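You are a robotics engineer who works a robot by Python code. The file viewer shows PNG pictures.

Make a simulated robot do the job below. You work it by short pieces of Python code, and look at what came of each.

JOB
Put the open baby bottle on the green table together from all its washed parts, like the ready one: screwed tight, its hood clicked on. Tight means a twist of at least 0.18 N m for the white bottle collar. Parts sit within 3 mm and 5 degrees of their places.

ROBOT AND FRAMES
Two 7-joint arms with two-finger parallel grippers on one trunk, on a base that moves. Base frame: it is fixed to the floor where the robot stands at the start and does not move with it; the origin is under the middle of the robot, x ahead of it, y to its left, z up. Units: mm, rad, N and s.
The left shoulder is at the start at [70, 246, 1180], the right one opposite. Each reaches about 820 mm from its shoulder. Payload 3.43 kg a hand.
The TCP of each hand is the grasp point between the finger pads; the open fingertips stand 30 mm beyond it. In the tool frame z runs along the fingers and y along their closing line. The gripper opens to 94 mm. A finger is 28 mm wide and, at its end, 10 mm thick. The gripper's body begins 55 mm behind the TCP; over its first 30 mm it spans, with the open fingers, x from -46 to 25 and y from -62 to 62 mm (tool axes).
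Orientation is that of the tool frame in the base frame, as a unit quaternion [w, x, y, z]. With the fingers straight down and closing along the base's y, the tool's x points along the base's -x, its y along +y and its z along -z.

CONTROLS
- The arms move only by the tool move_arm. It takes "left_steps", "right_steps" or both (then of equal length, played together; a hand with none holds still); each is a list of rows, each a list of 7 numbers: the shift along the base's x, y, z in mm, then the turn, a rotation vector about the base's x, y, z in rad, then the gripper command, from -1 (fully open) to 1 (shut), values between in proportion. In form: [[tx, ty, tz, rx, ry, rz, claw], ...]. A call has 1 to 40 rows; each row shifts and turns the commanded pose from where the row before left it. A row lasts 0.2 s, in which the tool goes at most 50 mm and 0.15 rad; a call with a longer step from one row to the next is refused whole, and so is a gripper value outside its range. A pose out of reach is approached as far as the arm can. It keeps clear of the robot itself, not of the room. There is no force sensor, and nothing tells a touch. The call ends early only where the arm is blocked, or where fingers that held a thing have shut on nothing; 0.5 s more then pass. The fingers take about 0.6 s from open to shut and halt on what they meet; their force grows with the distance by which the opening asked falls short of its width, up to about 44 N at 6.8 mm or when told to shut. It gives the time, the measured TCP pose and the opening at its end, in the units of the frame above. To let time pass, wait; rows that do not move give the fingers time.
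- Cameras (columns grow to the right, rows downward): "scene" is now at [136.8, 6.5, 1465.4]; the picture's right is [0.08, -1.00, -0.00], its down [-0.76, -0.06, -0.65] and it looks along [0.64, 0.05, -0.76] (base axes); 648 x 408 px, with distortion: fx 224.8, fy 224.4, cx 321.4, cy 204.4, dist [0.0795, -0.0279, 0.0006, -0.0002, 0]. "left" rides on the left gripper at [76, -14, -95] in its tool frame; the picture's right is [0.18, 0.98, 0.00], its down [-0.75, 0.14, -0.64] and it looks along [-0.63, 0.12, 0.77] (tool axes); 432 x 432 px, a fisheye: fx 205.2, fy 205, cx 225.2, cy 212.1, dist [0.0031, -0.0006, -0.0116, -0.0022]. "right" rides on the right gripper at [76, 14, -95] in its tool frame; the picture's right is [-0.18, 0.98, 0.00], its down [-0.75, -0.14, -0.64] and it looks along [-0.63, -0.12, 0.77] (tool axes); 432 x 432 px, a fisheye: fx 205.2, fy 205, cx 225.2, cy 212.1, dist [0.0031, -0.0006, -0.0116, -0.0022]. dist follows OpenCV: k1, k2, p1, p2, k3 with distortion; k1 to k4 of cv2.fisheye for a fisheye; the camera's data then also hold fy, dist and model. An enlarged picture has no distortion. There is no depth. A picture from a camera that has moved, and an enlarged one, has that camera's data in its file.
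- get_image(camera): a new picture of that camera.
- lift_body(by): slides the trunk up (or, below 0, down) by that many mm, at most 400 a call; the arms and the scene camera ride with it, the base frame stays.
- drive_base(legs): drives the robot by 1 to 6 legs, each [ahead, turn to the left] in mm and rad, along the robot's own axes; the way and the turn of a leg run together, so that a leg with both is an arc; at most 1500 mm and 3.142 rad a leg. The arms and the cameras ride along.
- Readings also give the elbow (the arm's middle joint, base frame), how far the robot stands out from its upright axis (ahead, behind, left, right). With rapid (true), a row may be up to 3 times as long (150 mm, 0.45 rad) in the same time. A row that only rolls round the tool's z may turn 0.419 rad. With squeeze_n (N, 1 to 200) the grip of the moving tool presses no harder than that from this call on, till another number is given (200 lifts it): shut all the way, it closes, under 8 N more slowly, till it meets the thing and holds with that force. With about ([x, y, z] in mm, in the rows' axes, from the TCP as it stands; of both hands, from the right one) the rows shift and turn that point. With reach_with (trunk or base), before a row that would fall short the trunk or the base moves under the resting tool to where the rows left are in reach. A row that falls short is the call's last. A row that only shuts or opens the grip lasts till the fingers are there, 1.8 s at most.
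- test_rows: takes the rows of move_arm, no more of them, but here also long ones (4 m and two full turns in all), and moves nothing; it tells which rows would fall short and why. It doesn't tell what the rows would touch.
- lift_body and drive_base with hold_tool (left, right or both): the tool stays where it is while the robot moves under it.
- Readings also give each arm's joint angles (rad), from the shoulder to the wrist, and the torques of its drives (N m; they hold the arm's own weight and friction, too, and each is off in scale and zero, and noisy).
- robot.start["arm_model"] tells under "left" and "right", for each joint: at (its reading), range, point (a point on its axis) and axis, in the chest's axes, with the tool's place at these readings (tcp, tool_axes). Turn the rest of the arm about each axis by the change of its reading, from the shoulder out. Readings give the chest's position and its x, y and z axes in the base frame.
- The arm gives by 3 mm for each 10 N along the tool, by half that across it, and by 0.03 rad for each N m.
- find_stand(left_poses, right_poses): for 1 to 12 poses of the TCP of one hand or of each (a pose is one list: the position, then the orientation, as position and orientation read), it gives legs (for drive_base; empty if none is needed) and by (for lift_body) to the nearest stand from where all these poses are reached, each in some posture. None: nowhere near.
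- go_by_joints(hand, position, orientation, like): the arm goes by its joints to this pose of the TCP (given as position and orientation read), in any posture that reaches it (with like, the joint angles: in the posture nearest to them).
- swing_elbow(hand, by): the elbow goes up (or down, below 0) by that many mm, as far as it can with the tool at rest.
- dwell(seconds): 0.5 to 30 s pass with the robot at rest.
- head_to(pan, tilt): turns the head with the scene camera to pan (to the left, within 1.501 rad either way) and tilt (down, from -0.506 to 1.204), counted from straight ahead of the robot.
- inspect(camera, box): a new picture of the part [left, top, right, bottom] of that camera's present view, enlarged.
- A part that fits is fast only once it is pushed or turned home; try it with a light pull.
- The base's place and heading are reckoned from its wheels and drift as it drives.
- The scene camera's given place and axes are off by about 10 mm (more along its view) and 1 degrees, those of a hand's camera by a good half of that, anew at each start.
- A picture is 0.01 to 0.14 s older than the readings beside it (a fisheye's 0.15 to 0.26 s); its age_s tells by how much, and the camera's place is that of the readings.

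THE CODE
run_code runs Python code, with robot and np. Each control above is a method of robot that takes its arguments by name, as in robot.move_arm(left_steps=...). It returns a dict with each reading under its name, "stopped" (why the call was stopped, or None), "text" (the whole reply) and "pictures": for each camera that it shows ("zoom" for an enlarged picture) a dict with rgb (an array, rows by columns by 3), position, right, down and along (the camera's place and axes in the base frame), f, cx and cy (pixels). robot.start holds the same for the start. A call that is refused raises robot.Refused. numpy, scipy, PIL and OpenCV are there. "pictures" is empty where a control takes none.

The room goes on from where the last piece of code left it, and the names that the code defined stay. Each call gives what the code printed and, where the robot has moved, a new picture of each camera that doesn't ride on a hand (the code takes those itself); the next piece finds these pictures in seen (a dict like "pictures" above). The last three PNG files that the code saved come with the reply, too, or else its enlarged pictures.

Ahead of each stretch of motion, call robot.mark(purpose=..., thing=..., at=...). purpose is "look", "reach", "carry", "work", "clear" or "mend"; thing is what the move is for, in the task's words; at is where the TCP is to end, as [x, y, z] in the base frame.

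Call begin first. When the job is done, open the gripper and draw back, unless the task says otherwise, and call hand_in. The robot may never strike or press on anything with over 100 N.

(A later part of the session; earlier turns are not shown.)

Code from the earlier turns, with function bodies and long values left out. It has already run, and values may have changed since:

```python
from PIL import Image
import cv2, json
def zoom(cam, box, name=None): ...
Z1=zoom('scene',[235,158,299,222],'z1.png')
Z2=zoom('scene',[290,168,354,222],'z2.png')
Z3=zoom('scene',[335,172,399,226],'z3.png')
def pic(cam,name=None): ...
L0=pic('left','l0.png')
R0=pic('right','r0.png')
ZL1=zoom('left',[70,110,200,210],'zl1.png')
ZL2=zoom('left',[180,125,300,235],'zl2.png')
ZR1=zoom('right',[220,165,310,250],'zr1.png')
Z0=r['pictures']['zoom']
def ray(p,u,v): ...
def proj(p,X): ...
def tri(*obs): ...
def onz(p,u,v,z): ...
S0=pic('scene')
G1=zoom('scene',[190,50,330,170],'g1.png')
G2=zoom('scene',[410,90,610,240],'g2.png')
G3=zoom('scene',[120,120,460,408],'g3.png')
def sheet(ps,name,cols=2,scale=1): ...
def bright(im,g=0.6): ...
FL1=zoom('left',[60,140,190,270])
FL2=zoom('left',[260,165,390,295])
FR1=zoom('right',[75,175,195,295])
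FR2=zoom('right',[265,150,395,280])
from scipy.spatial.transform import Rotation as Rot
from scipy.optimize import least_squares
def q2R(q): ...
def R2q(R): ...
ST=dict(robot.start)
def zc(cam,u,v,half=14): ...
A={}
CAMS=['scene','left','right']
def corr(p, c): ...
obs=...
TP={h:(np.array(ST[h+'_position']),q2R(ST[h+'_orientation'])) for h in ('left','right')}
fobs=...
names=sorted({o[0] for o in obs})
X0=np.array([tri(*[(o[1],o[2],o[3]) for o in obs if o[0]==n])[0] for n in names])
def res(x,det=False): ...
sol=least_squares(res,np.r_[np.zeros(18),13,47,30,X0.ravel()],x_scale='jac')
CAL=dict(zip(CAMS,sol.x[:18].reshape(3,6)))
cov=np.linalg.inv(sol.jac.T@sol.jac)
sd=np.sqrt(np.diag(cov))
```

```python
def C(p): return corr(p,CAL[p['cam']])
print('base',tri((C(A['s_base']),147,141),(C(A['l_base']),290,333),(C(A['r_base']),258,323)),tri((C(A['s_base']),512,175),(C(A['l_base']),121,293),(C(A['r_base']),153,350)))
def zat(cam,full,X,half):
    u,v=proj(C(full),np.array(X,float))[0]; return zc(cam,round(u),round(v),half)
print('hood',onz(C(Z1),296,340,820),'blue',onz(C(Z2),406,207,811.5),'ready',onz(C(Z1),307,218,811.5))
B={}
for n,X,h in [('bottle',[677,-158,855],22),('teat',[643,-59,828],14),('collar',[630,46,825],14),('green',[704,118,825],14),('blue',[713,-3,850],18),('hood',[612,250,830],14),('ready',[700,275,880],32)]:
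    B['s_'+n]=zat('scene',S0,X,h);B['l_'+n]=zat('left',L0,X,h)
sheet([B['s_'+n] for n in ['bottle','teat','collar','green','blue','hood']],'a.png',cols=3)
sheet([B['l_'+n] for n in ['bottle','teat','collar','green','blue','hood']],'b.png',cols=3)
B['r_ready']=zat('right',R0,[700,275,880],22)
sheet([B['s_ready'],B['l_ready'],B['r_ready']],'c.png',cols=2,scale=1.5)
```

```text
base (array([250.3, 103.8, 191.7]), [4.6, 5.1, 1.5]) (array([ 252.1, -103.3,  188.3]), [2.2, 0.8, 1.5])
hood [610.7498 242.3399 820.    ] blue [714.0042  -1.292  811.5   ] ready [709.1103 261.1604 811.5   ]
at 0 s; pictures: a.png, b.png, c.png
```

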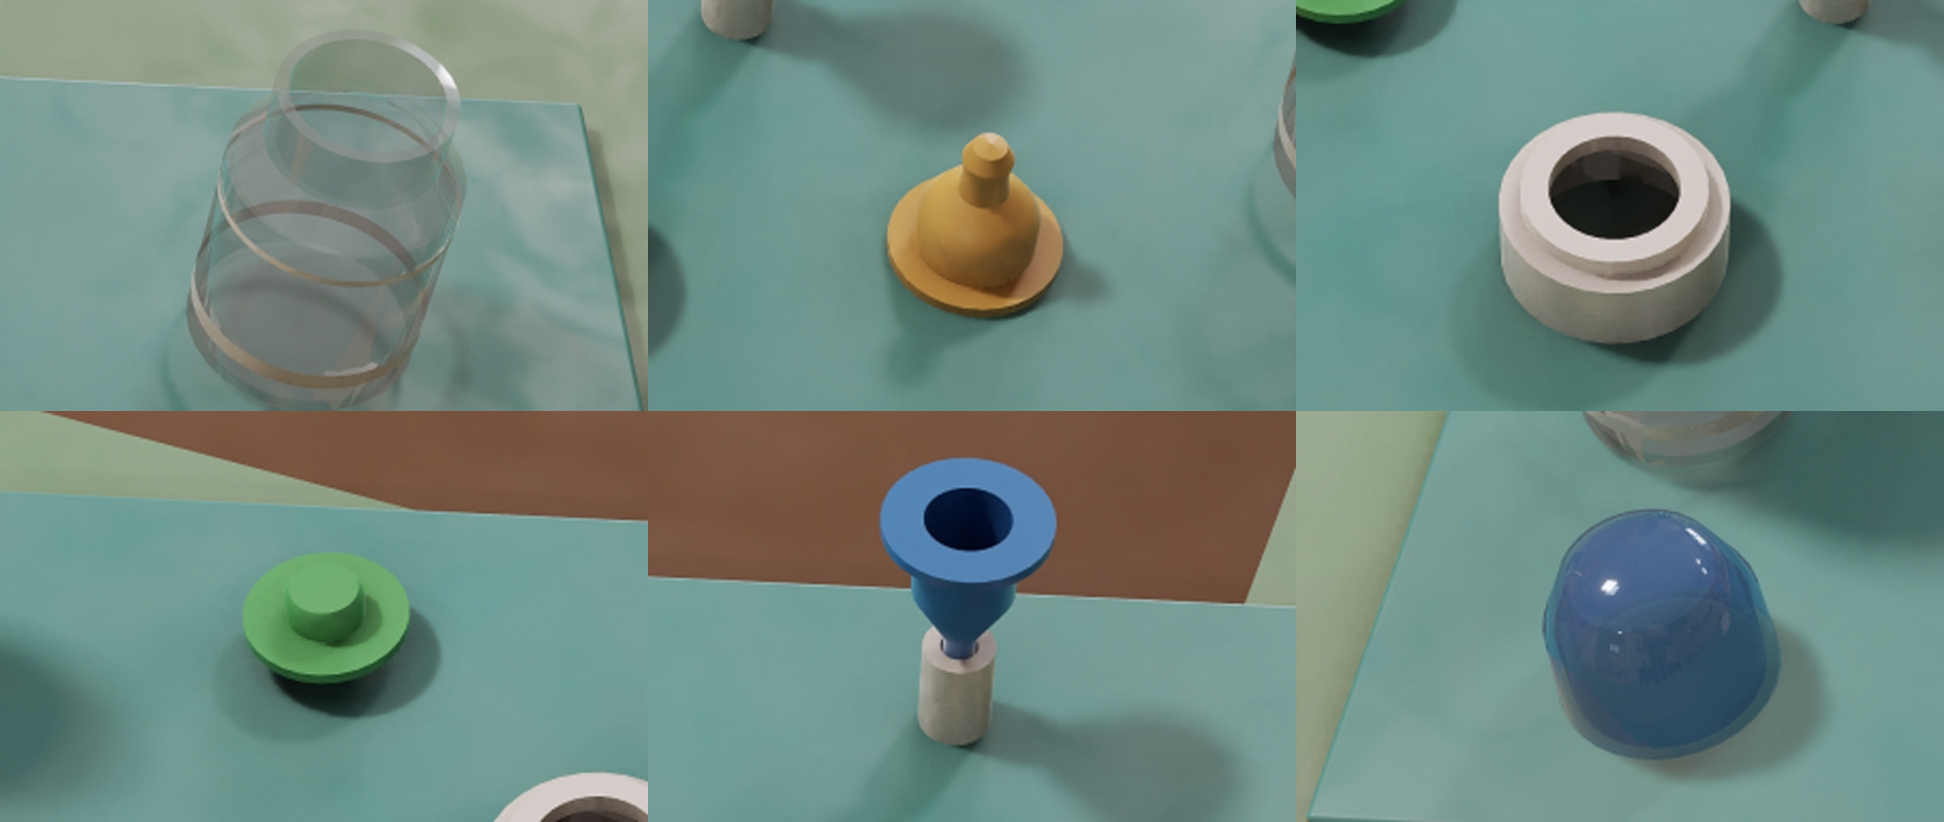

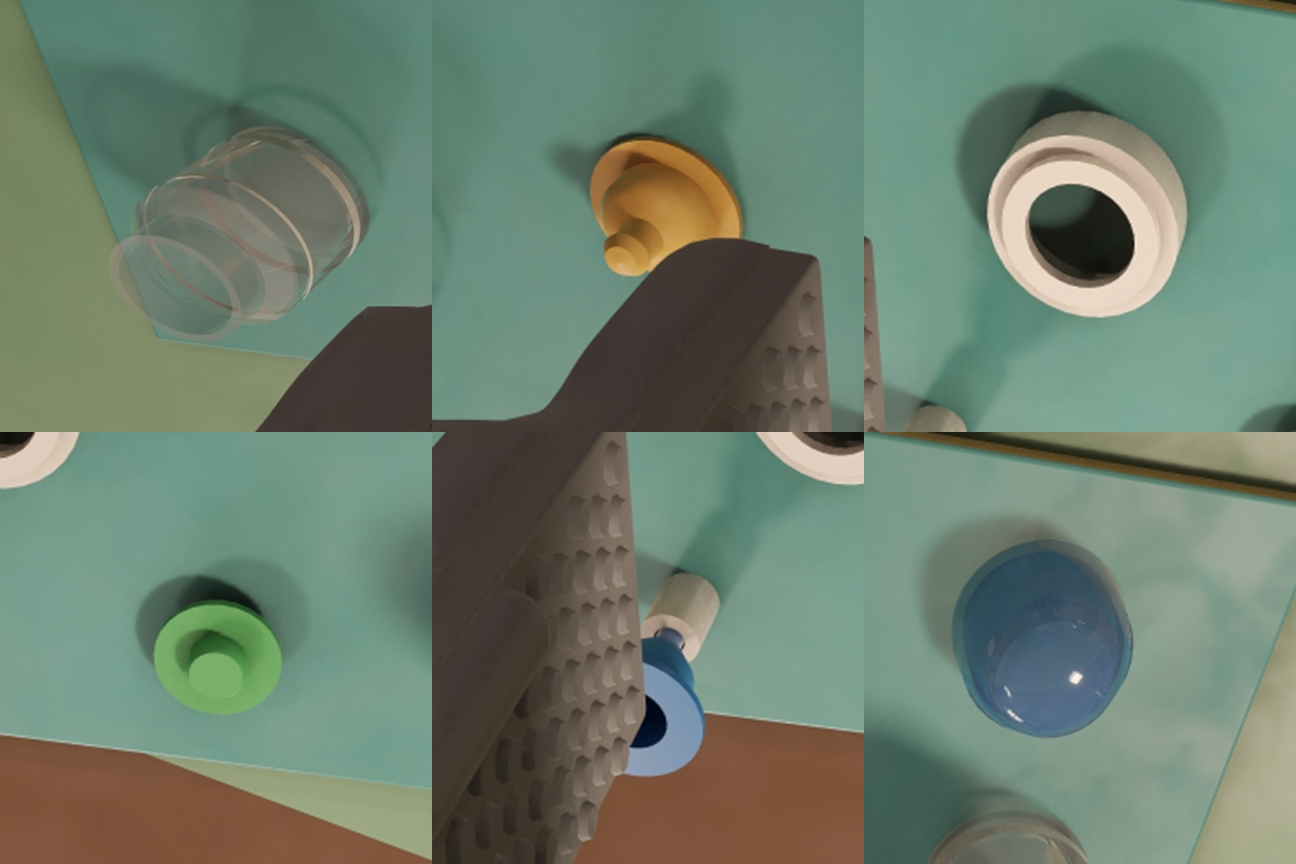

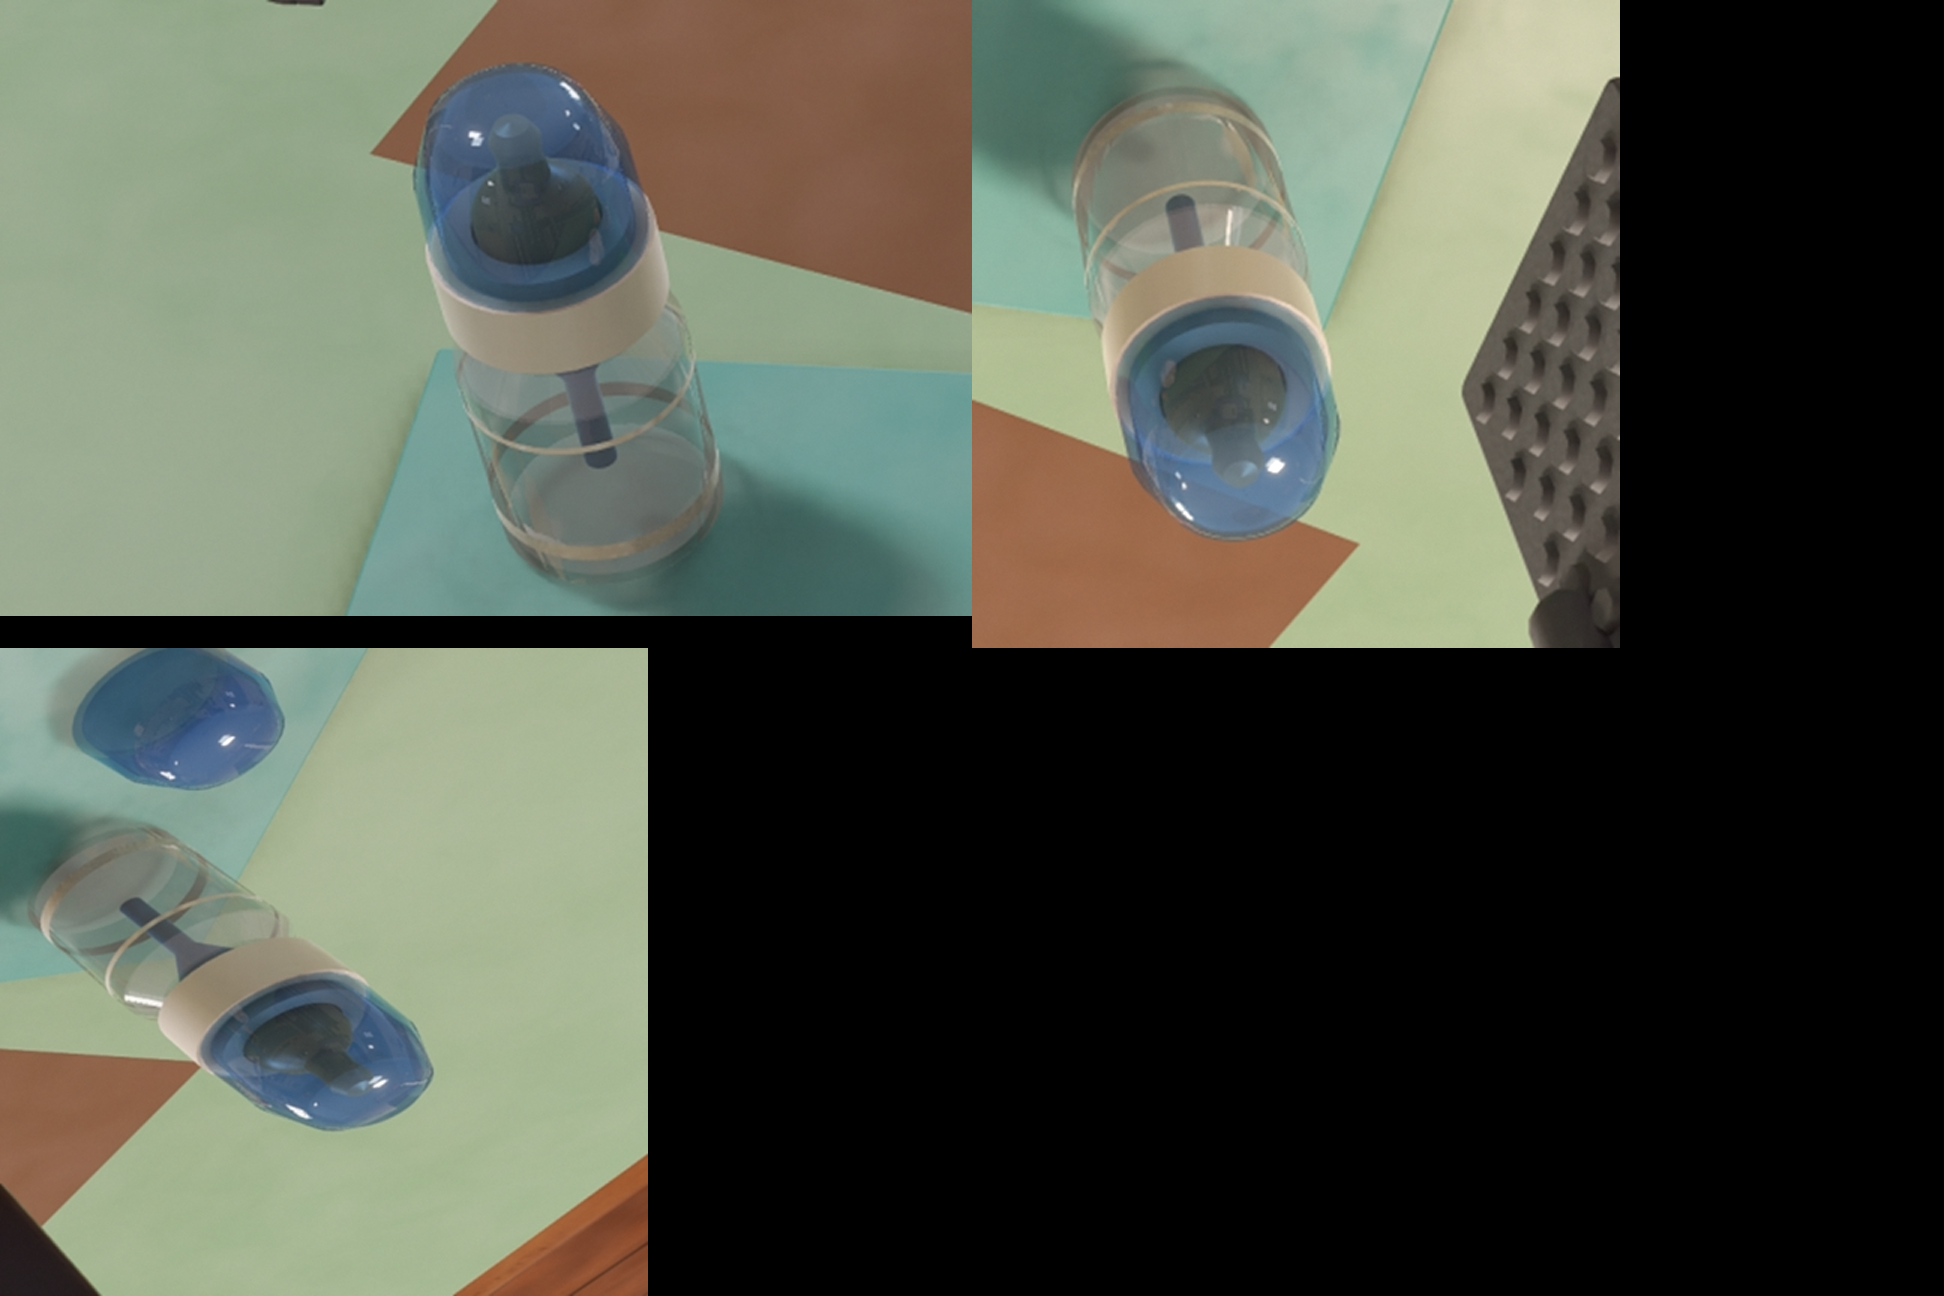

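```python
from scipy.ndimage import map_coordinates, gaussian_filter
def circ(x,y,r,z,th): return np.stack([x+r*np.cos(th),y+r*np.sin(th),np.full_like(th,z)],1)
def arcs(p,x,y,vis,n=72):
    a0=np.arctan2(p['position'][1]-y,p['position'][0]-x)
    if vis=='all': return a0+np.linspace(0,2*np.pi,n,endpoint=False)
    if vis=='near': return a0+np.linspace(-1.3,1.3,n//2)
    if vis=='far': return a0+np.pi+np.linspace(-1.3,1.3,n//2)
    return a0+np.concatenate([np.radians(np.arange(a,b+.1,360/n)) for a,b in vis])
def edges(p,x,y,r,z,vis,w=5,ming=3):
    th=arcs(p,x,y,vis)
    P=proj(p,circ(x,y,r,z,th));T=proj(p,circ(x,y,r,z,th+1e-3))-P
    N=np.stack([T[:,1],-T[:,0]],1);N/=np.linalg.norm(N,axis=1)[:,None]
    im=gaussian_filter(p['rgb'].astype(float),(.8,.8,0))
    s=np.arange(-w-1,w+1.01,.25)
    Q=P[:,None]+s[None,:,None]*N[:,None]
    V=np.stack([map_coordinates(im[...,c],[Q[...,1],Q[...,0]],order=1,mode='nearest') for c in range(3)],-1)
    G=np.linalg.norm(V[:,8:]-V[:,:-8],axis=-1)/2; ss=s[4:-4]
    k=G.argmax(1);g=G.max(1)
    H,W=im.shape[:2]
    ok=(g>ming)&(k>0)&(k<len(ss)-1)&(P[:,0]>w)&(P[:,1]>w)&(P[:,0]<W-w)&(P[:,1]<H-w)
    return th[ok],(P+ss[k][:,None]*N)[ok],N[ok]
def fitobj(pics,xy,cs,ws=(8,5,3,3),fixr=False,fixz=False,common_dz=False,verbose=True,ret=False):
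    # cs: list of [r,z,vis]
    xy=np.array(xy,float);rz=np.array([c[:2] for c in cs],float);rz0=rz.copy()
    for w in ws:
        E=[(p,i)+edges(p,*xy,*rz[i],cs[i][2],w) for p in pics for i in range(len(cs))]
        def unpack(v):
            q=v[3:].reshape(-1,2).copy()
            if fixr: q[:,0]=rz0[:,0]
            if fixz: q[:,1]=rz0[:,1]
            if common_dz: q[:,1]=rz0[:,1]+v[2]
            return q
        def f(v):
            q=unpack(v)
            return np.concatenate([((proj(p,circ(v[0],v[1],*q[i],th))-U)*N).sum(1) for p,i,th,U,N in E if len(th)]+[(v[3:]-rz0.ravel())*.02,[v[2]*.02]])
        s=least_squares(f,np.r_[xy,rz[0,1]-rz0[0,1],rz.ravel()],loss='cauchy',f_scale=.7)
        xy=s.x[:2];rz=unpack(s.x)
    if verbose: print('xy',xy.round(2),'r,z',rz.round(2).tolist(),'med',np.median(abs(s.fun)).round(2),'n',len(s.fun))
    out=(xy,[[*rz[i],cs[i][2]] for i in range(len(cs))])
    return out+(E,) if ret else out
def over(p,objs,scale=2,g=1):
    im=cv2.resize(bright(p['rgb'],g),None,fx=scale,fy=scale,interpolation=cv2.INTER_CUBIC)
    for xy,cs in objs:
        for r,z,vis in cs:
            for u in proj(p,circ(*xy,r,z,arcs(p,*xy,vis,48))):
                cv2.circle(im,tuple(int(round(a*16)) for a in (u+.5)*scale-.5),16,(255,0,0),-1,cv2.LINE_AA,4)
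    return im
def pp(n): return [C(B['s_'+n]),C(B['l_'+n])]
O={}
O['collar']=fitobj(pp('collar'),[630,46],[[14.7,837.4,'all'],[21,837.4,'all'],[26,831,'all'],[26,811.5,'near']])
O['teat']=fitobj(pp('teat'),[643.6,-58.9],[[20,814,[(-130,130)]],[20,811.5,'near']],ws=(4,3,2))
O['green']=fitobj(pp('green'),[703.7,118.1],[[9.3,836.9,'all'],[20,826,'all']])
print(onz(C(B['s_blue']),320,109,885),onz(C(B['s_blue']),320,109,880),onz(C(B['s_blue']),308,307,811.5))
O['blue']=fitobj(pp('blue'),[714,-1],[[20,884,'all'],[10,884,'all'],[8.7,811.5,'near'],[8.7,837,'near']],ws=(14,8,5,3))
O['bottle']=fitobj(pp('bottle')+[C(ZR1)],[677.4,-158.6],[[21.5,897,'all'],[18.5,897,'all']],ws=(5,3,3))
ns=['collar','teat','green','blue','bottle']
sheet([over(pp(n)[0],[O[n]],1) for n in ns],'a.png',cols=3)
sheet([over(pp(n)[1],[O[n]],1.5) for n in ns],'b.png',cols=3)
```

```text
xy [629.93  46.  ] r,z [[14.93, 837.09], [21.35, 837.1], [26.3, 832.1], [26.09, 812.87]] med 0.47 n 490
xy [644.04 -59.5 ] r,z [[20.2, 813.63], [18.83, 810.77]] med 0.53 n 96
xy [706.92 118.72] r,z [[8.44, 834.44], [20.29, 825.46]] med 0.27 n 271
[709.9968  -1.3594 885.    ] [715.0452  -1.4089 880.    ] [714.911   -1.8941 811.5   ]
xy [713.39  -1.38] r,z [[20.33, 882.05], [10.29, 882.03], [8.81, 813.32], [8.83, 839.14]] med 0.26 n 394
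xy [ 677.71 -158.19] r,z [[20.8, 897.62], [17.79, 897.58]] med 0.26 n 355
at 0 s; pictures: a.png, b.png
```

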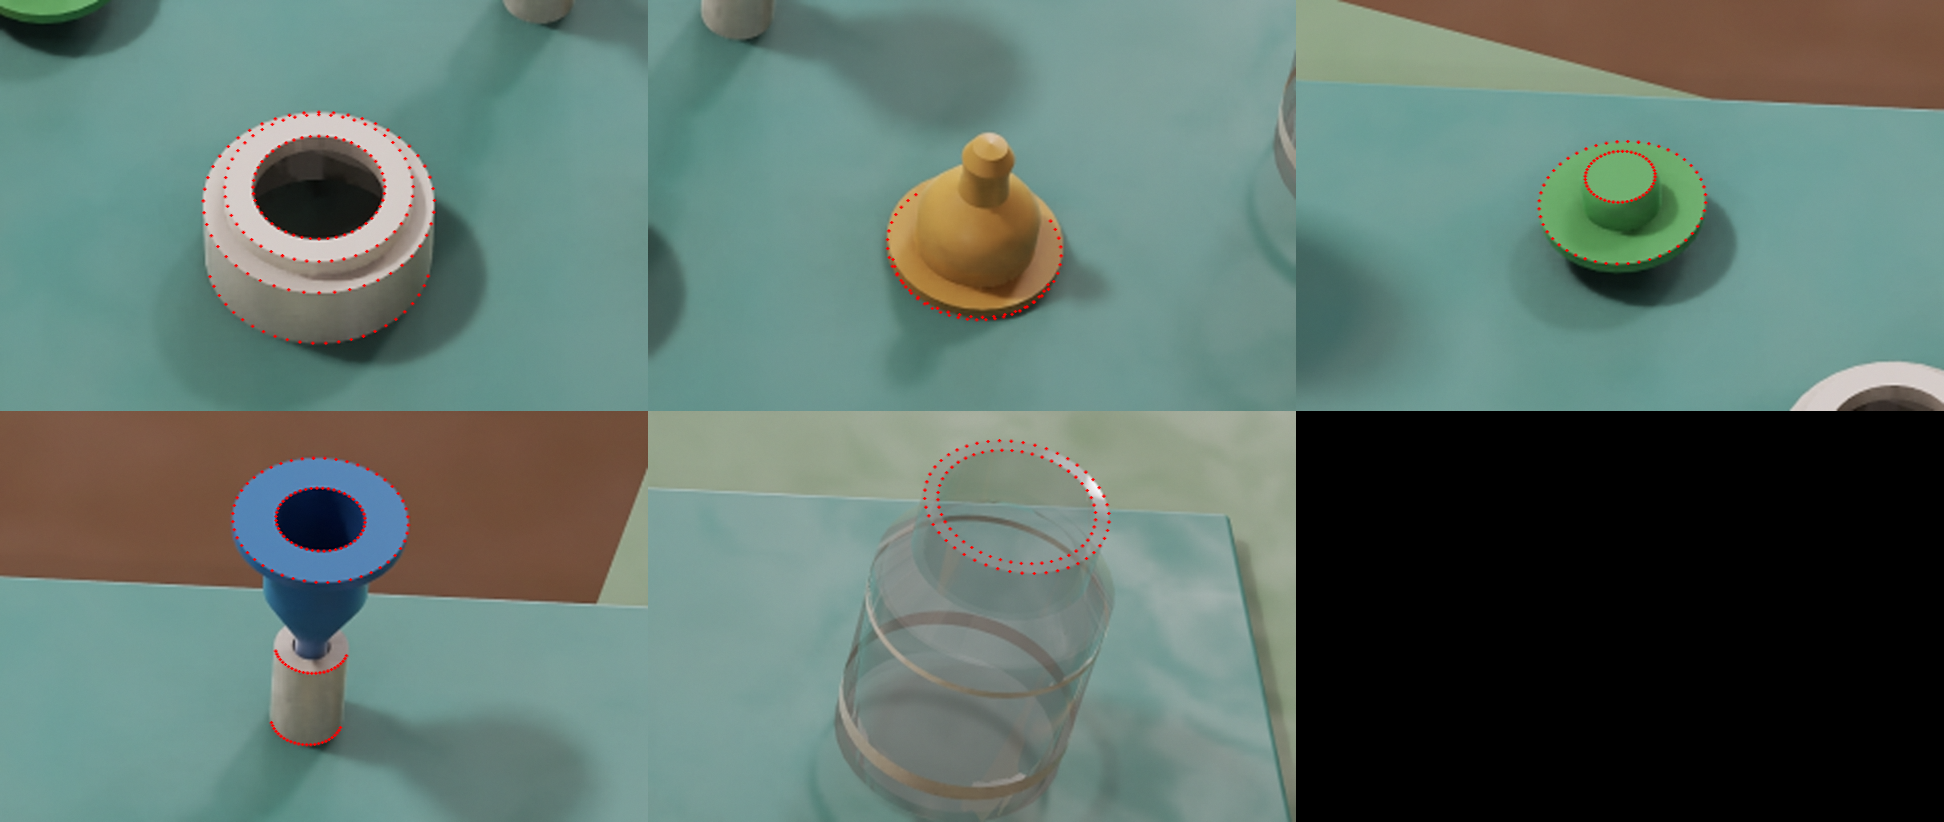

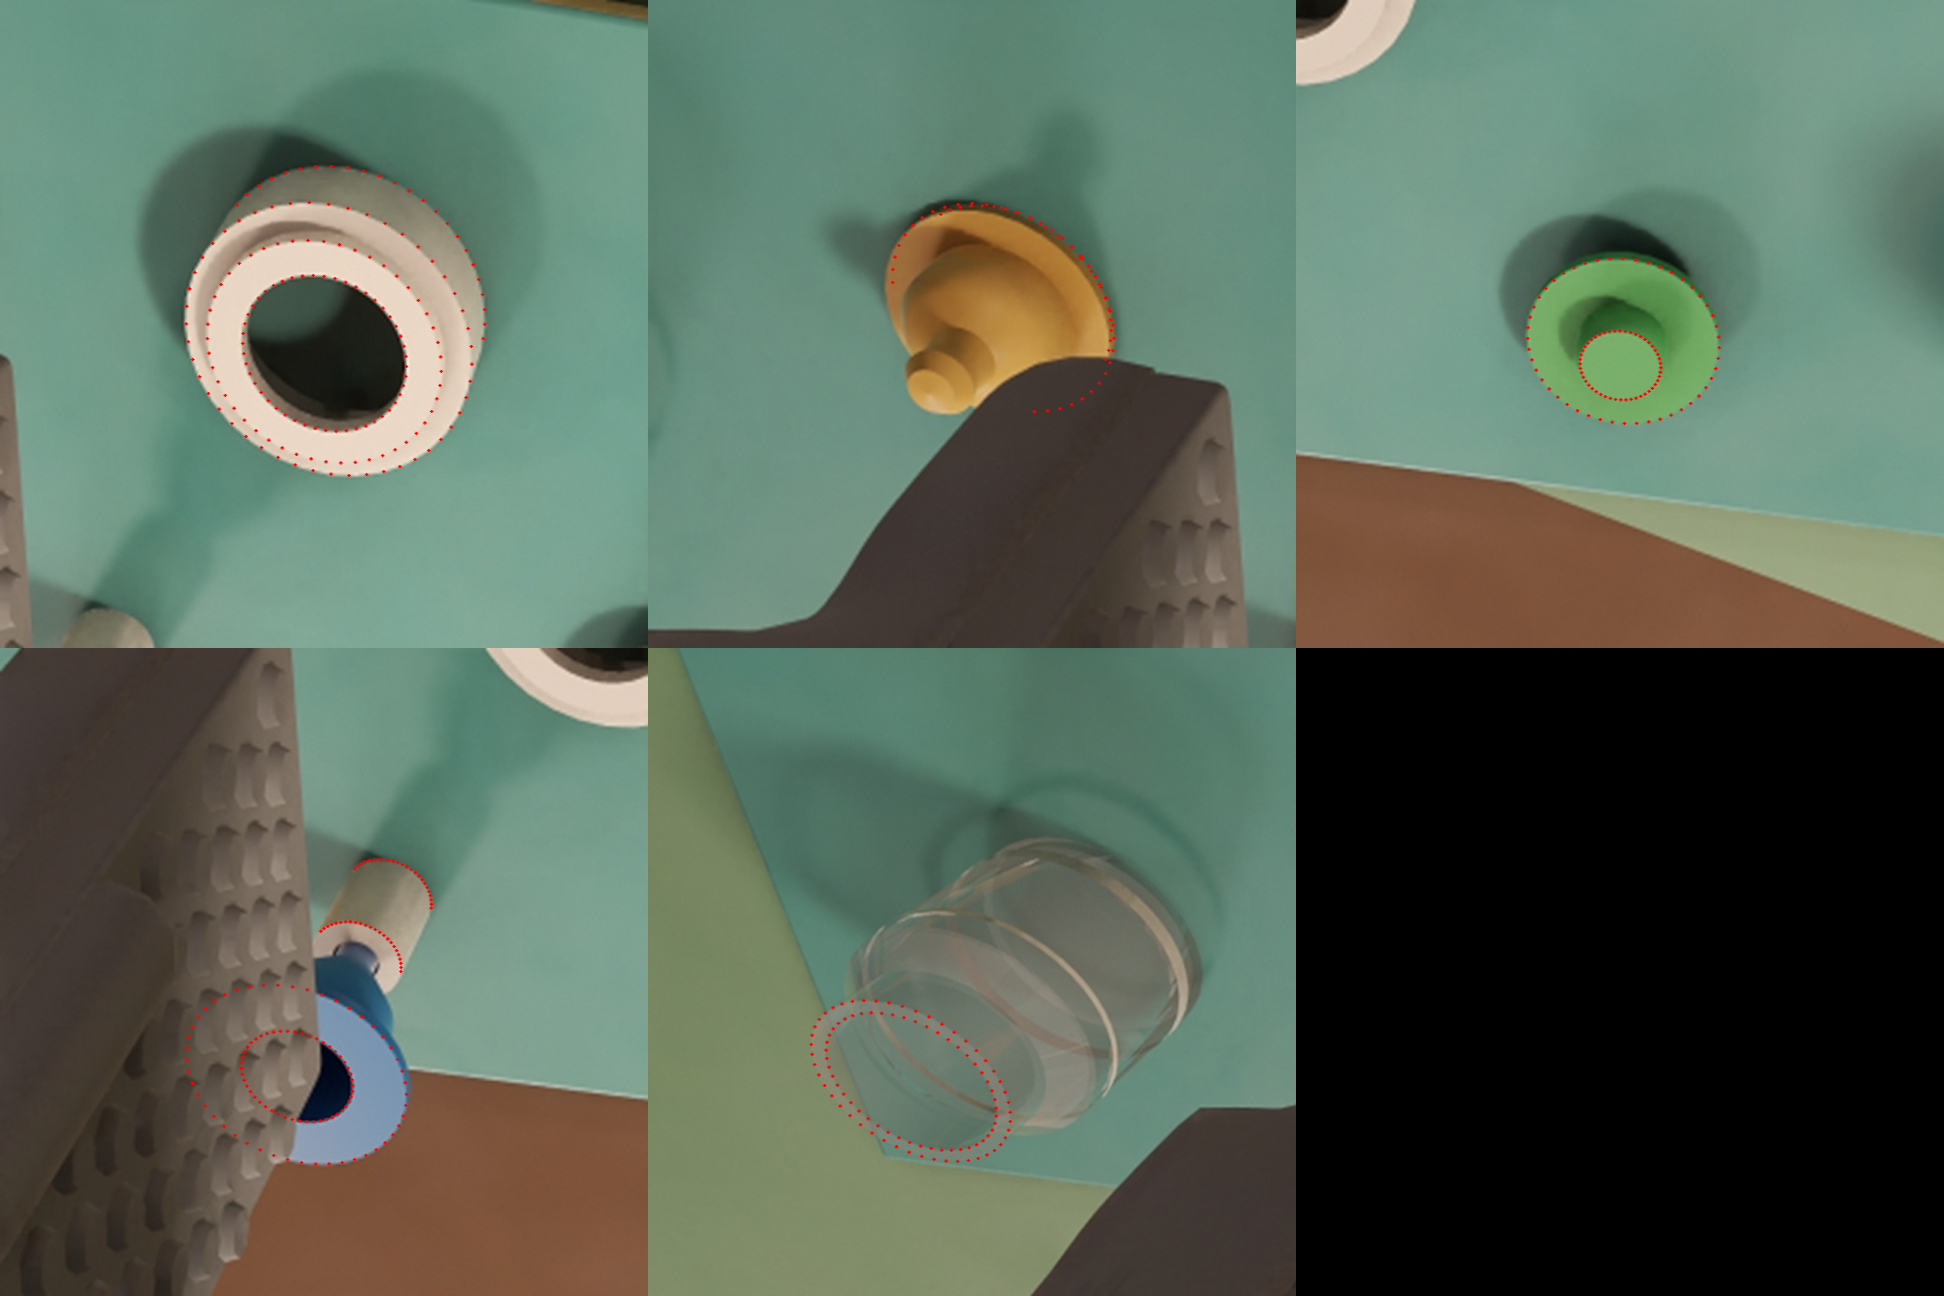

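```python
def axis_z(p,xy,u,v):
    o,d=ray(p,u,v); t=((np.array(xy)-o[:2])@d[:2])/(d[:2]@d[:2]); X=o+t*d
    return round(X[2],1), round(float(np.linalg.norm(X[:2]-xy)),1)
pr=[C(B['s_ready']),C(B['l_ready']),C(B['r_ready'])]
tip=tri((pr[0],510/1.5,122/1.5),(pr[1],(1242-972)/1.5,470/1.5));print(tip)
O['ready']=fitobj(pr,tip[0][:2],[[26.2,886,'near'],[26.2,905,'near'],[14.9,910,'near'],[21.3,910,'near']],ws=(8,5,3),fixr=True)
ob=fitobj(pp('bottle')+[C(ZR1)],O['bottle'][0],[[20.8,897.6,'all'],[17.8,897.6,'all'],[20.8,881,'near'],[27.5,862,'all'],[27.5,824,'all']],ws=(5,3,3))
p=C(B['s_bottle'])
for uv in [(466,180),(462,205),(447,250),(432,300),(423,340),(188,312),(193,275),(204,225),(217,175),(230,128)]: print(uv,axis_z(p,O['bottle'][0],*uv))
p=pr[0]
for uv in [(413,175),(419,135),(430,100),(428,240),(636,165),(622,130),(598,95),(645,200)]: print(uv,axis_z(p,O['ready'][0],uv[0]/1.5,uv[1]/1.5))
sheet([over(pp('bottle')[0],[ob],1.5),over(pr[0],[O['ready']],1.5),over(pr[1],[O['ready']],1.5),over(pr[2],[O['ready']],1.5)],'a.png')
```

```text
(array([692.2, 253.5, 947.7]), [0.1, 0.1])
xy [695.02 254.22] r,z [[26.2, 876.27], [26.2, 894.36], [14.9, 909.94], [21.3, 907.41]] med 0.72 n 299
xy [ 677.66 -158.15] r,z [[20.8, 897.68], [17.78, 897.64], [20.71, 881.64], [28.1, 862.88], [28.07, 825.1]] med 0.26 n 826
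(466, 180) (np.float64(880.6), 26.6)
(462, 205) (np.float64(872.4), 27.6)
(447, 250) (np.float64(856.5), 27.7)
(432, 300) (np.float64(838.4), 28.2)
(423, 340) (np.float64(823.9), 29.2)
(188, 312) (np.float64(809.7), 26.8)
(193, 275) (np.float64(823.6), 27.8)
(204, 225) (np.float64(842.2), 28.3)
(217, 175) (np.float64(860.3), 28.3)
(230, 128) (np.float64(876.8), 28.1)
(413, 175) (np.float64(937.4), 24.0)
(419, 135) (np.float64(947.9), 20.2)
(430, 100) (np.float64(956.5), 15.8)
(428, 240) (np.float64(918.0), 25.1)
(636, 165) (np.float64(926.1), 24.1)
(622, 130) (np.float64(936.9), 22.8)
(598, 95) (np.float64(948.0), 19.5)
(645, 200) (np.float64(915.2), 24.2)
at 0 s; pictures: a.png
```

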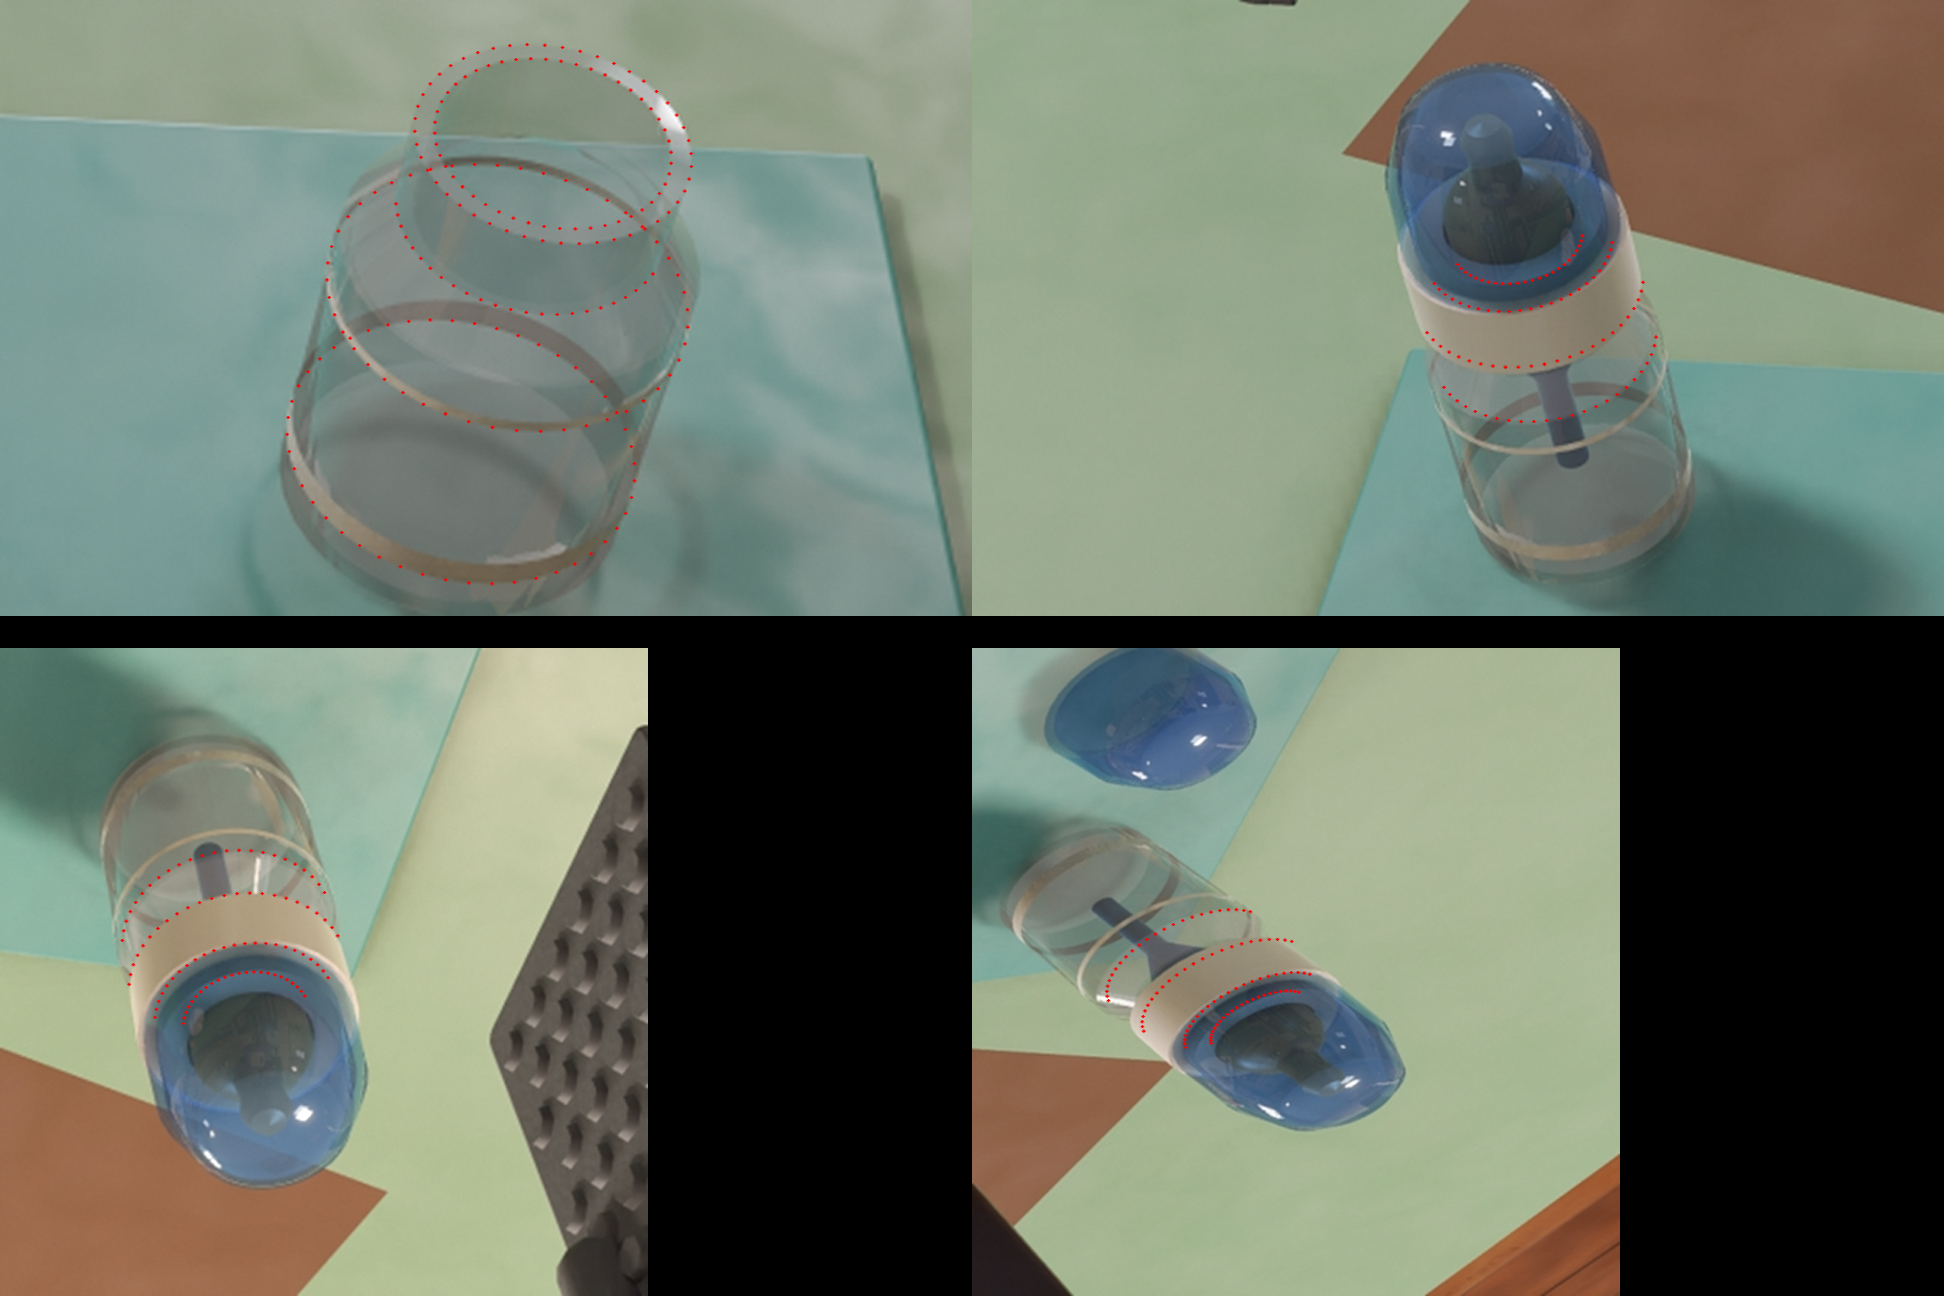

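```python
O['bottle']=ob
O['ready']=fitobj(pr,[693.5,253.8],[[26.2,893,'near'],[26.2,912,'near'],[14.9,917,'near'],[21.3,917,'near'],[28.1,862.9,'near'],[28.1,825.1,'near']],ws=(5,3,2),fixr=True)
ph=pp('hood')+[pr[2]]
O['hood']=fitobj(ph,[607,241],[[24.5,813,'near']],ws=(14,8,5,3))
p=ph[0]
for uv in [(1543,625),(1549,595),(1565,555),(1557,700),(1779,650),(1768,600),(1748,565),(1722,535)]: print(uv,axis_z(p,O['hood'][0],uv[0]-1296,uv[1]-411))
sheet([over(ph[0],[O['hood']],1.5),over(pr[0],[O['ready']],1.5),over(ph[1],[O['hood']],1.5),over(pr[2],[O['ready'],O['hood']],1.5)],'a.png')
AM=robot.start['arm_model']
def fk(h,q,allp=False):
    m=AM[h];R=np.eye(3);t=np.zeros(3);pts=[];ax=[]
    for i in range(7):
        p=R@np.array(m['point'][i])+t;a=R@np.array(m['axis'][i]);a/=np.linalg.norm(a)
        pts.append(p);ax.append(a)
        Ri=Rot.from_rotvec(a*(q[i]-m['at'][i])).as_matrix();R=Ri@R;t=Ri@(t-p)+p
    P=R@np.array(m['tcp'])+t;T=R@np.array(m['tool_axes']).T
    return (P,T,np.array(pts),np.array(ax)) if allp else (P,T)
def Rz(a): return Rot.from_rotvec([0,0,a]).as_matrix()
RD=q2R([0,0,1,0])
def down(yaw_deg): return Rz(np.radians(yaw_deg))@RD
def side(az_deg,tilt_deg,up=True):
    a,t=np.radians([az_deg,tilt_deg]);z=np.array([np.cos(a)*np.cos(t),np.sin(a)*np.cos(t),-np.sin(t)])
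    x=np.array([0,0,1.])-z*z[2];x/=np.linalg.norm(x)
    if not up:x=-x
    return np.stack([x,np.cross(z,x),z],1)
lp=[[713,-1,905]+R2q(down(0)),[713,-1,1010]+R2q(down(0)),[678,-158,1020]+R2q(down(0)),[678,-158,925]+R2q(down(0)),[707,119,855]+R2q(down(0)),[644,-59,860]+R2q(down(0)),[630,46,845]+R2q(down(0)),[607,241,850]+R2q(down(0))]
for az in (45,70,90):
    print(az,robot.find_stand(left_poses=lp,right_poses=[[678,-158,855]+R2q(side(az,10))])['text'])
```

```text
xy [699.42 256.64] r,z [[26.2, 887.51], [26.2, 907.7], [14.9, 911.47], [21.3, 911.54], [28.1, 857.04], [28.1, 819.07]] med 0.44 n 503
xy [612.03 242.13] r,z [[25.43, 812.98]] med 0.29 n 98
(1543, 625) (np.float64(841.9), 23.3)
(1549, 595) (np.float64(850.7), 20.0)
(1565, 555) (np.float64(861.5), 14.1)
(1557, 700) (np.float64(815.8), 25.9)
(1779, 650) (np.float64(810.0), 24.8)
(1768, 600) (np.float64(828.4), 25.4)
(1748, 565) (np.float64(841.8), 23.1)
(1722, 535) (np.float64(853.8), 19.4)
45 legs: [[0.0, -0.785], [106.1, 0.0], [0.0, 0.524]]
by: -100.0
70 legs: [[0.0, -0.785], [106.1, 0.0], [0.0, 0.524]]
by: -100.0
90 legs: None
by: None
at 0 s; pictures: scene, a.png
```

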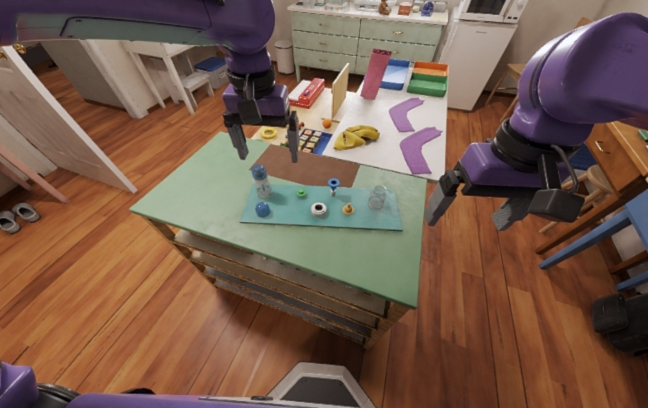

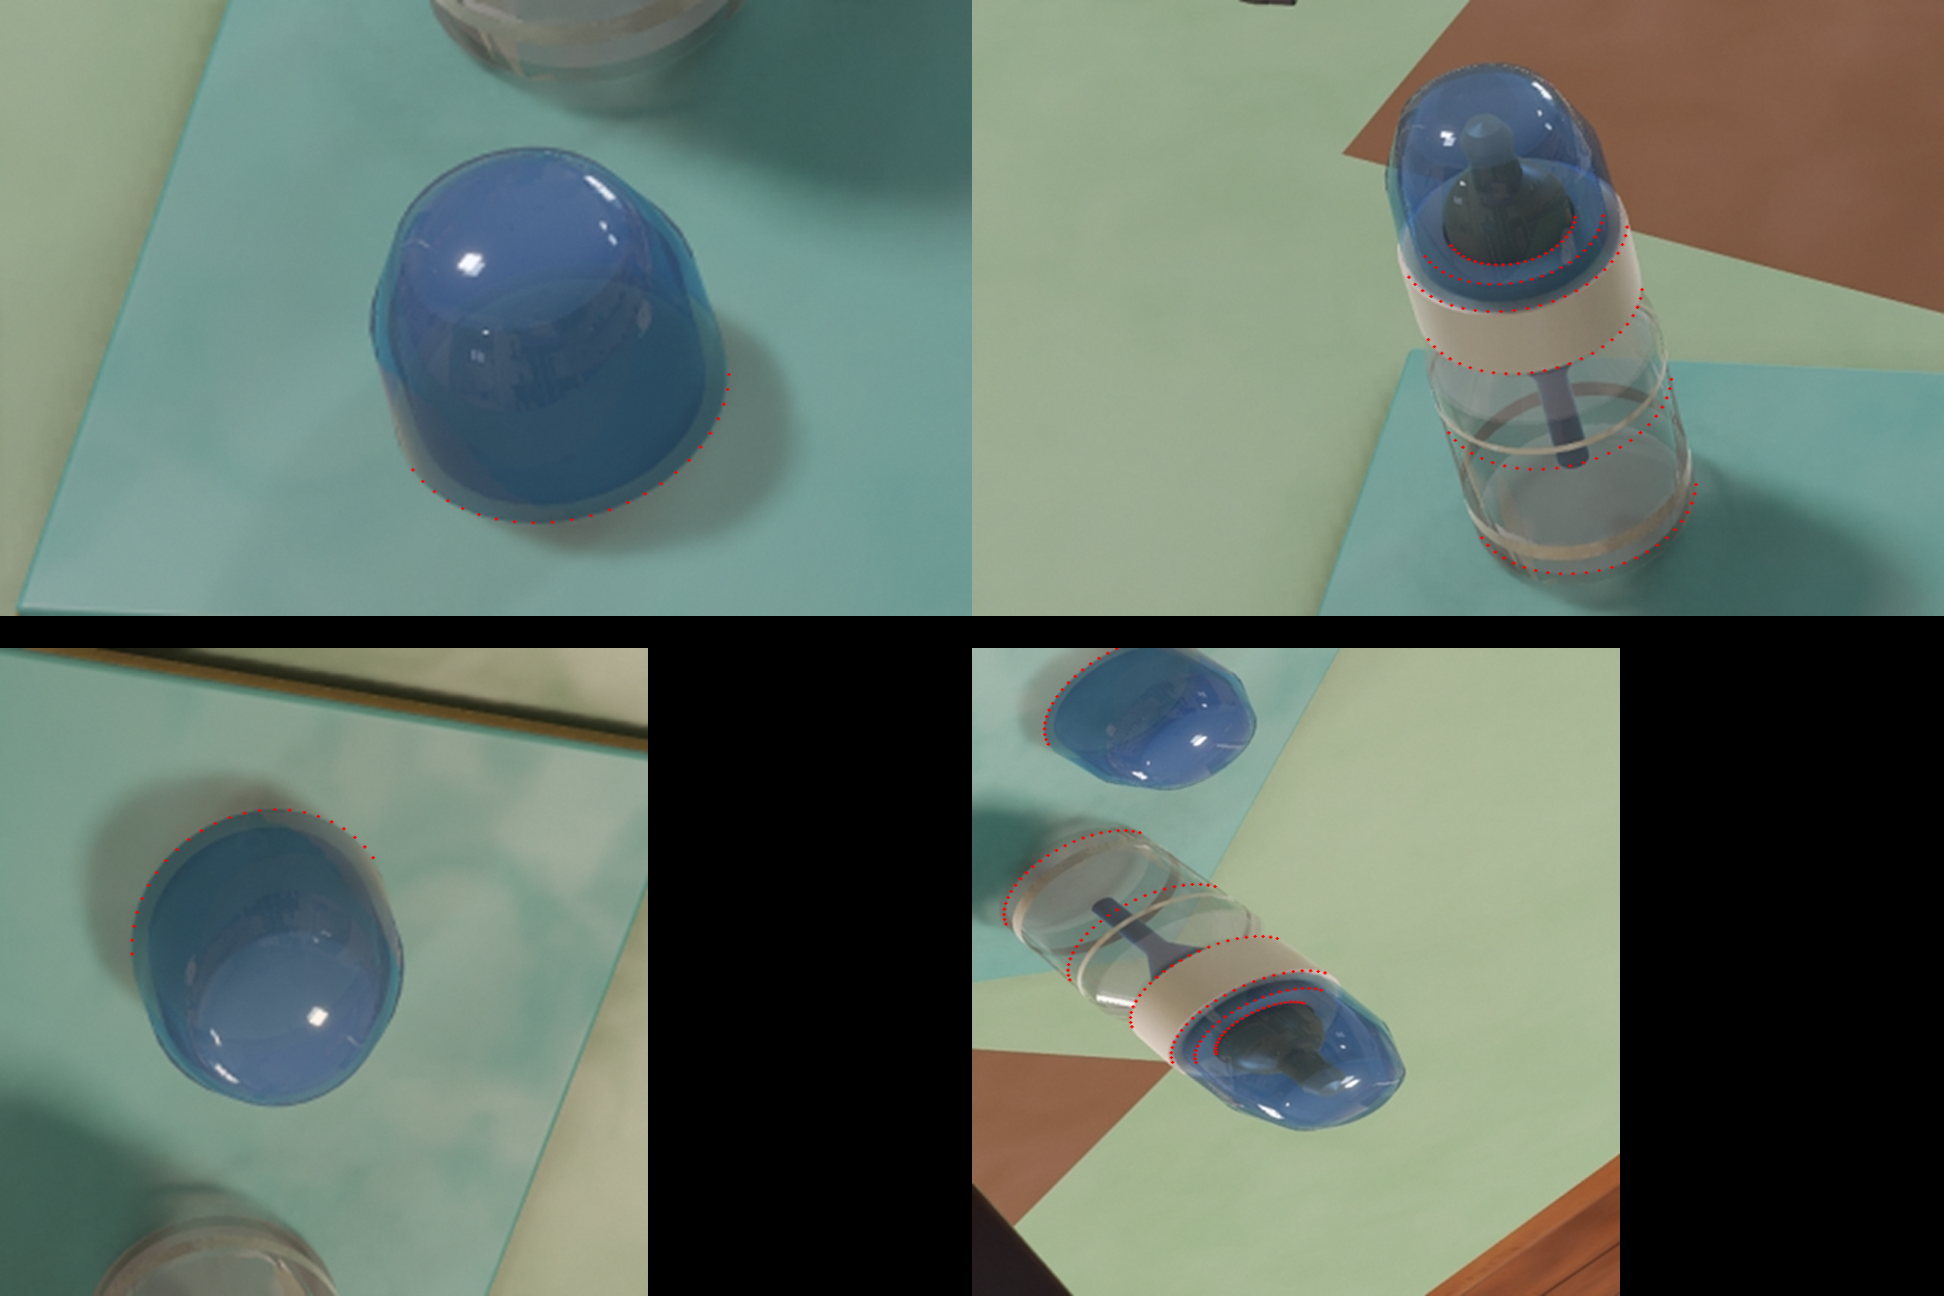

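```python
n=np.array([0.9648,-0.2631])
for uv in [(313,60),(358,63)]:
    X=onz(C(A['r_TR']),*uv,0);print('foot',X.round(),X[:2]@n)
def ik(h,q,P,T,it=60,qref=None):
    q=np.array(q,float);lo,hi=np.array(AM[h]['range']).T
    for _ in range(it):
        p,t,pts,ax=fk(h,q,True)
        e=np.r_[(P-p)/300,Rot.from_matrix(T@t.T).as_rotvec()]
        if np.linalg.norm(e)<1e-4: break
        J=np.vstack([np.cross(ax,p-pts).T/300,ax.T])
        W=np.diag(np.clip(np.minimum(q-lo,hi-q)/.4,.05,1))
        q=np.clip(q+W@J.T@np.linalg.solve(J@W@J.T+1e-4*np.eye(6),e),lo,hi)
    return q,np.linalg.norm(e)
def simpath(h,q,chest,Rc,poses):
    p,t=fk(h,q);p=chest+Rc@p;t=Rc@t
    for P,T in poses:
        rv=Rot.from_matrix(T@t.T).as_rotvec();worst=0
        for s in np.linspace(0,1,15)[1:]:
            q,e=ik(h,q,Rc.T@(p+(np.array(P)-p)*s-chest),Rc.T@Rot.from_rotvec(rv*s).as_matrix()@t);worst=max(worst,e)
        p,t=np.array(P,float),T
        print(h,P,q.round(2),round(worst,4),'elbow',(chest+Rc@fk(h,q,True)[2][3]).round())
ch=np.array([88,-16,1081.]);Rc=Rz(-.35)
simpath('left',ST['left_joint angles'],ch,Rc,[(P,down(40)) for P in [[713,-1,905],[713,-1,1000],[678,-158,1010],[678,-158,925],[707,119,855],[644,-59,850],[630,46,845],[678,-158,925],[612,242,850]]])
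for az in (40,50,60):
    P=np.array([678,-158,854])-18*side(az,8)[:,2]
    simpath('right',ST['right_joint angles'],ch,Rc,[((P-80*side(az,8)[:,2]+[0,0,20]).round(),side(az,8)),(P.round(),side(az,8))])
# camera housing from the two (mirrored) hands seen by the scene camera
def toolray(h,p,u,v,mirror=False):
    o,d=ray(C(p),u,v);o=TP[h][1].T@(o-TP[h][0]);d=TP[h][1].T@d
    return o,d
for uv in [(373,335),(490,358),(518,297),(400,273),(497,245),(470,175)]:
    o,d=toolray('right',G2,*uv);print(uv,[(o+d*(y-o[1])/d[1]).round() for y in (0,15,35)])
```

```text
foot [ 344. -243.    0.] 396.17564133477237
foot [ 351. -215.    0.] 395.3498655767487
left [713, -1, 905] [ 2.36  0.08  0.13  1.42  0.12 -1.12  1.5 ] 0.0 elbow [ 456.  133. 1265.]
left [713, -1, 1000] [ 2.5   0.09  0.15  1.36  0.21 -1.38  1.58] 0.0 elbow [ 429.  145. 1295.]
left [678, -158, 1010] [ 2.34 -0.18  0.31  1.02  0.36 -1.56  1.88] 0.0 elbow [ 427.   58. 1257.]
left [678, -158, 925] [ 2.24 -0.2   0.28  1.1   0.27 -1.32  1.79] 0.0 elbow [ 440.   48. 1233.]
left [707, 119, 855] [ 2.39  0.26 -0.04  1.61 -0.   -0.9   1.25] 0.0 elbow [ 464.  191. 1265.]
left [644, -59, 850] [ 2.35 -0.09  0.19  1.6   0.12 -0.88  1.55] 0.0 elbow [ 439.   85. 1263.]
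left [630, 46, 845] [ 2.48  0.08  0.06  1.87  0.01 -0.72  1.37] 0.0 elbow [ 435.  144. 1290.]
left [678, -158, 925] [ 2.24 -0.2   0.27  1.1   0.27 -1.32  1.79] 0.0 elbow [ 440.   47. 1233.]
left [612, 242, 850] [ 2.71  0.42 -0.36  2.04 -0.2  -0.67  1.03] 0.0 elbow [ 408.  264. 1306.]
right [ 604. -220.  888.] [ 1.11  0.83  1.64  1.82  0.55 -0.06  0.67] 0.0001 elbow [ 185. -521.  986.]
right [ 664. -169.  857.] [ 1.08  0.54  1.65  1.53  0.54 -0.08  0.65] 0.0 elbow [ 245. -468.  959.]
right [ 616. -232.  888.] [ 1.49  0.75  1.2   1.64  0.74 -0.46  0.88] 0.0001 elbow [ 223. -517. 1053.]
right [ 667. -172.  857.] [ 1.38  0.49  1.27  1.39  0.77 -0.44  0.84] 0.0 elbow [ 278. -465. 1021.]
right [ 629. -242.  888.] [ 1.62  0.61  1.    1.42  0.79 -0.82  1.13] 0.0001 elbow [ 256. -495. 1078.]
right [ 669. -173.  857.] [ 1.5   0.37  1.06  1.22  0.83 -0.77  1.08] 0.0 elbow [ 302. -443. 1047.]
(373, 335) [array([ 61.,  -0., -73.]), array([ 73.,  15., -87.]), array([  89.,   35., -106.])]
(490, 358) [array([  95.,    0., -106.]), array([ 105.,   15., -117.]), array([ 117.,   35., -133.])]
(518, 297) [array([  84.,    0., -124.]), array([  95.,   15., -135.]), array([ 108.,   35., -149.])]
(400, 273) [array([ 49.,   0., -97.]), array([  61.,   15., -110.]), array([  79.,   35., -126.])]
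(497, 245) [array([  66.,    0., -129.]), array([  78.,   15., -140.]), array([  93.,   35., -153.])]
(470, 175) [array([  39.,    0., -137.]), array([  53.,   15., -147.]), array([  71.,   35., -160.])]
at 0 s; pictures: none, as the robot has not moved
```

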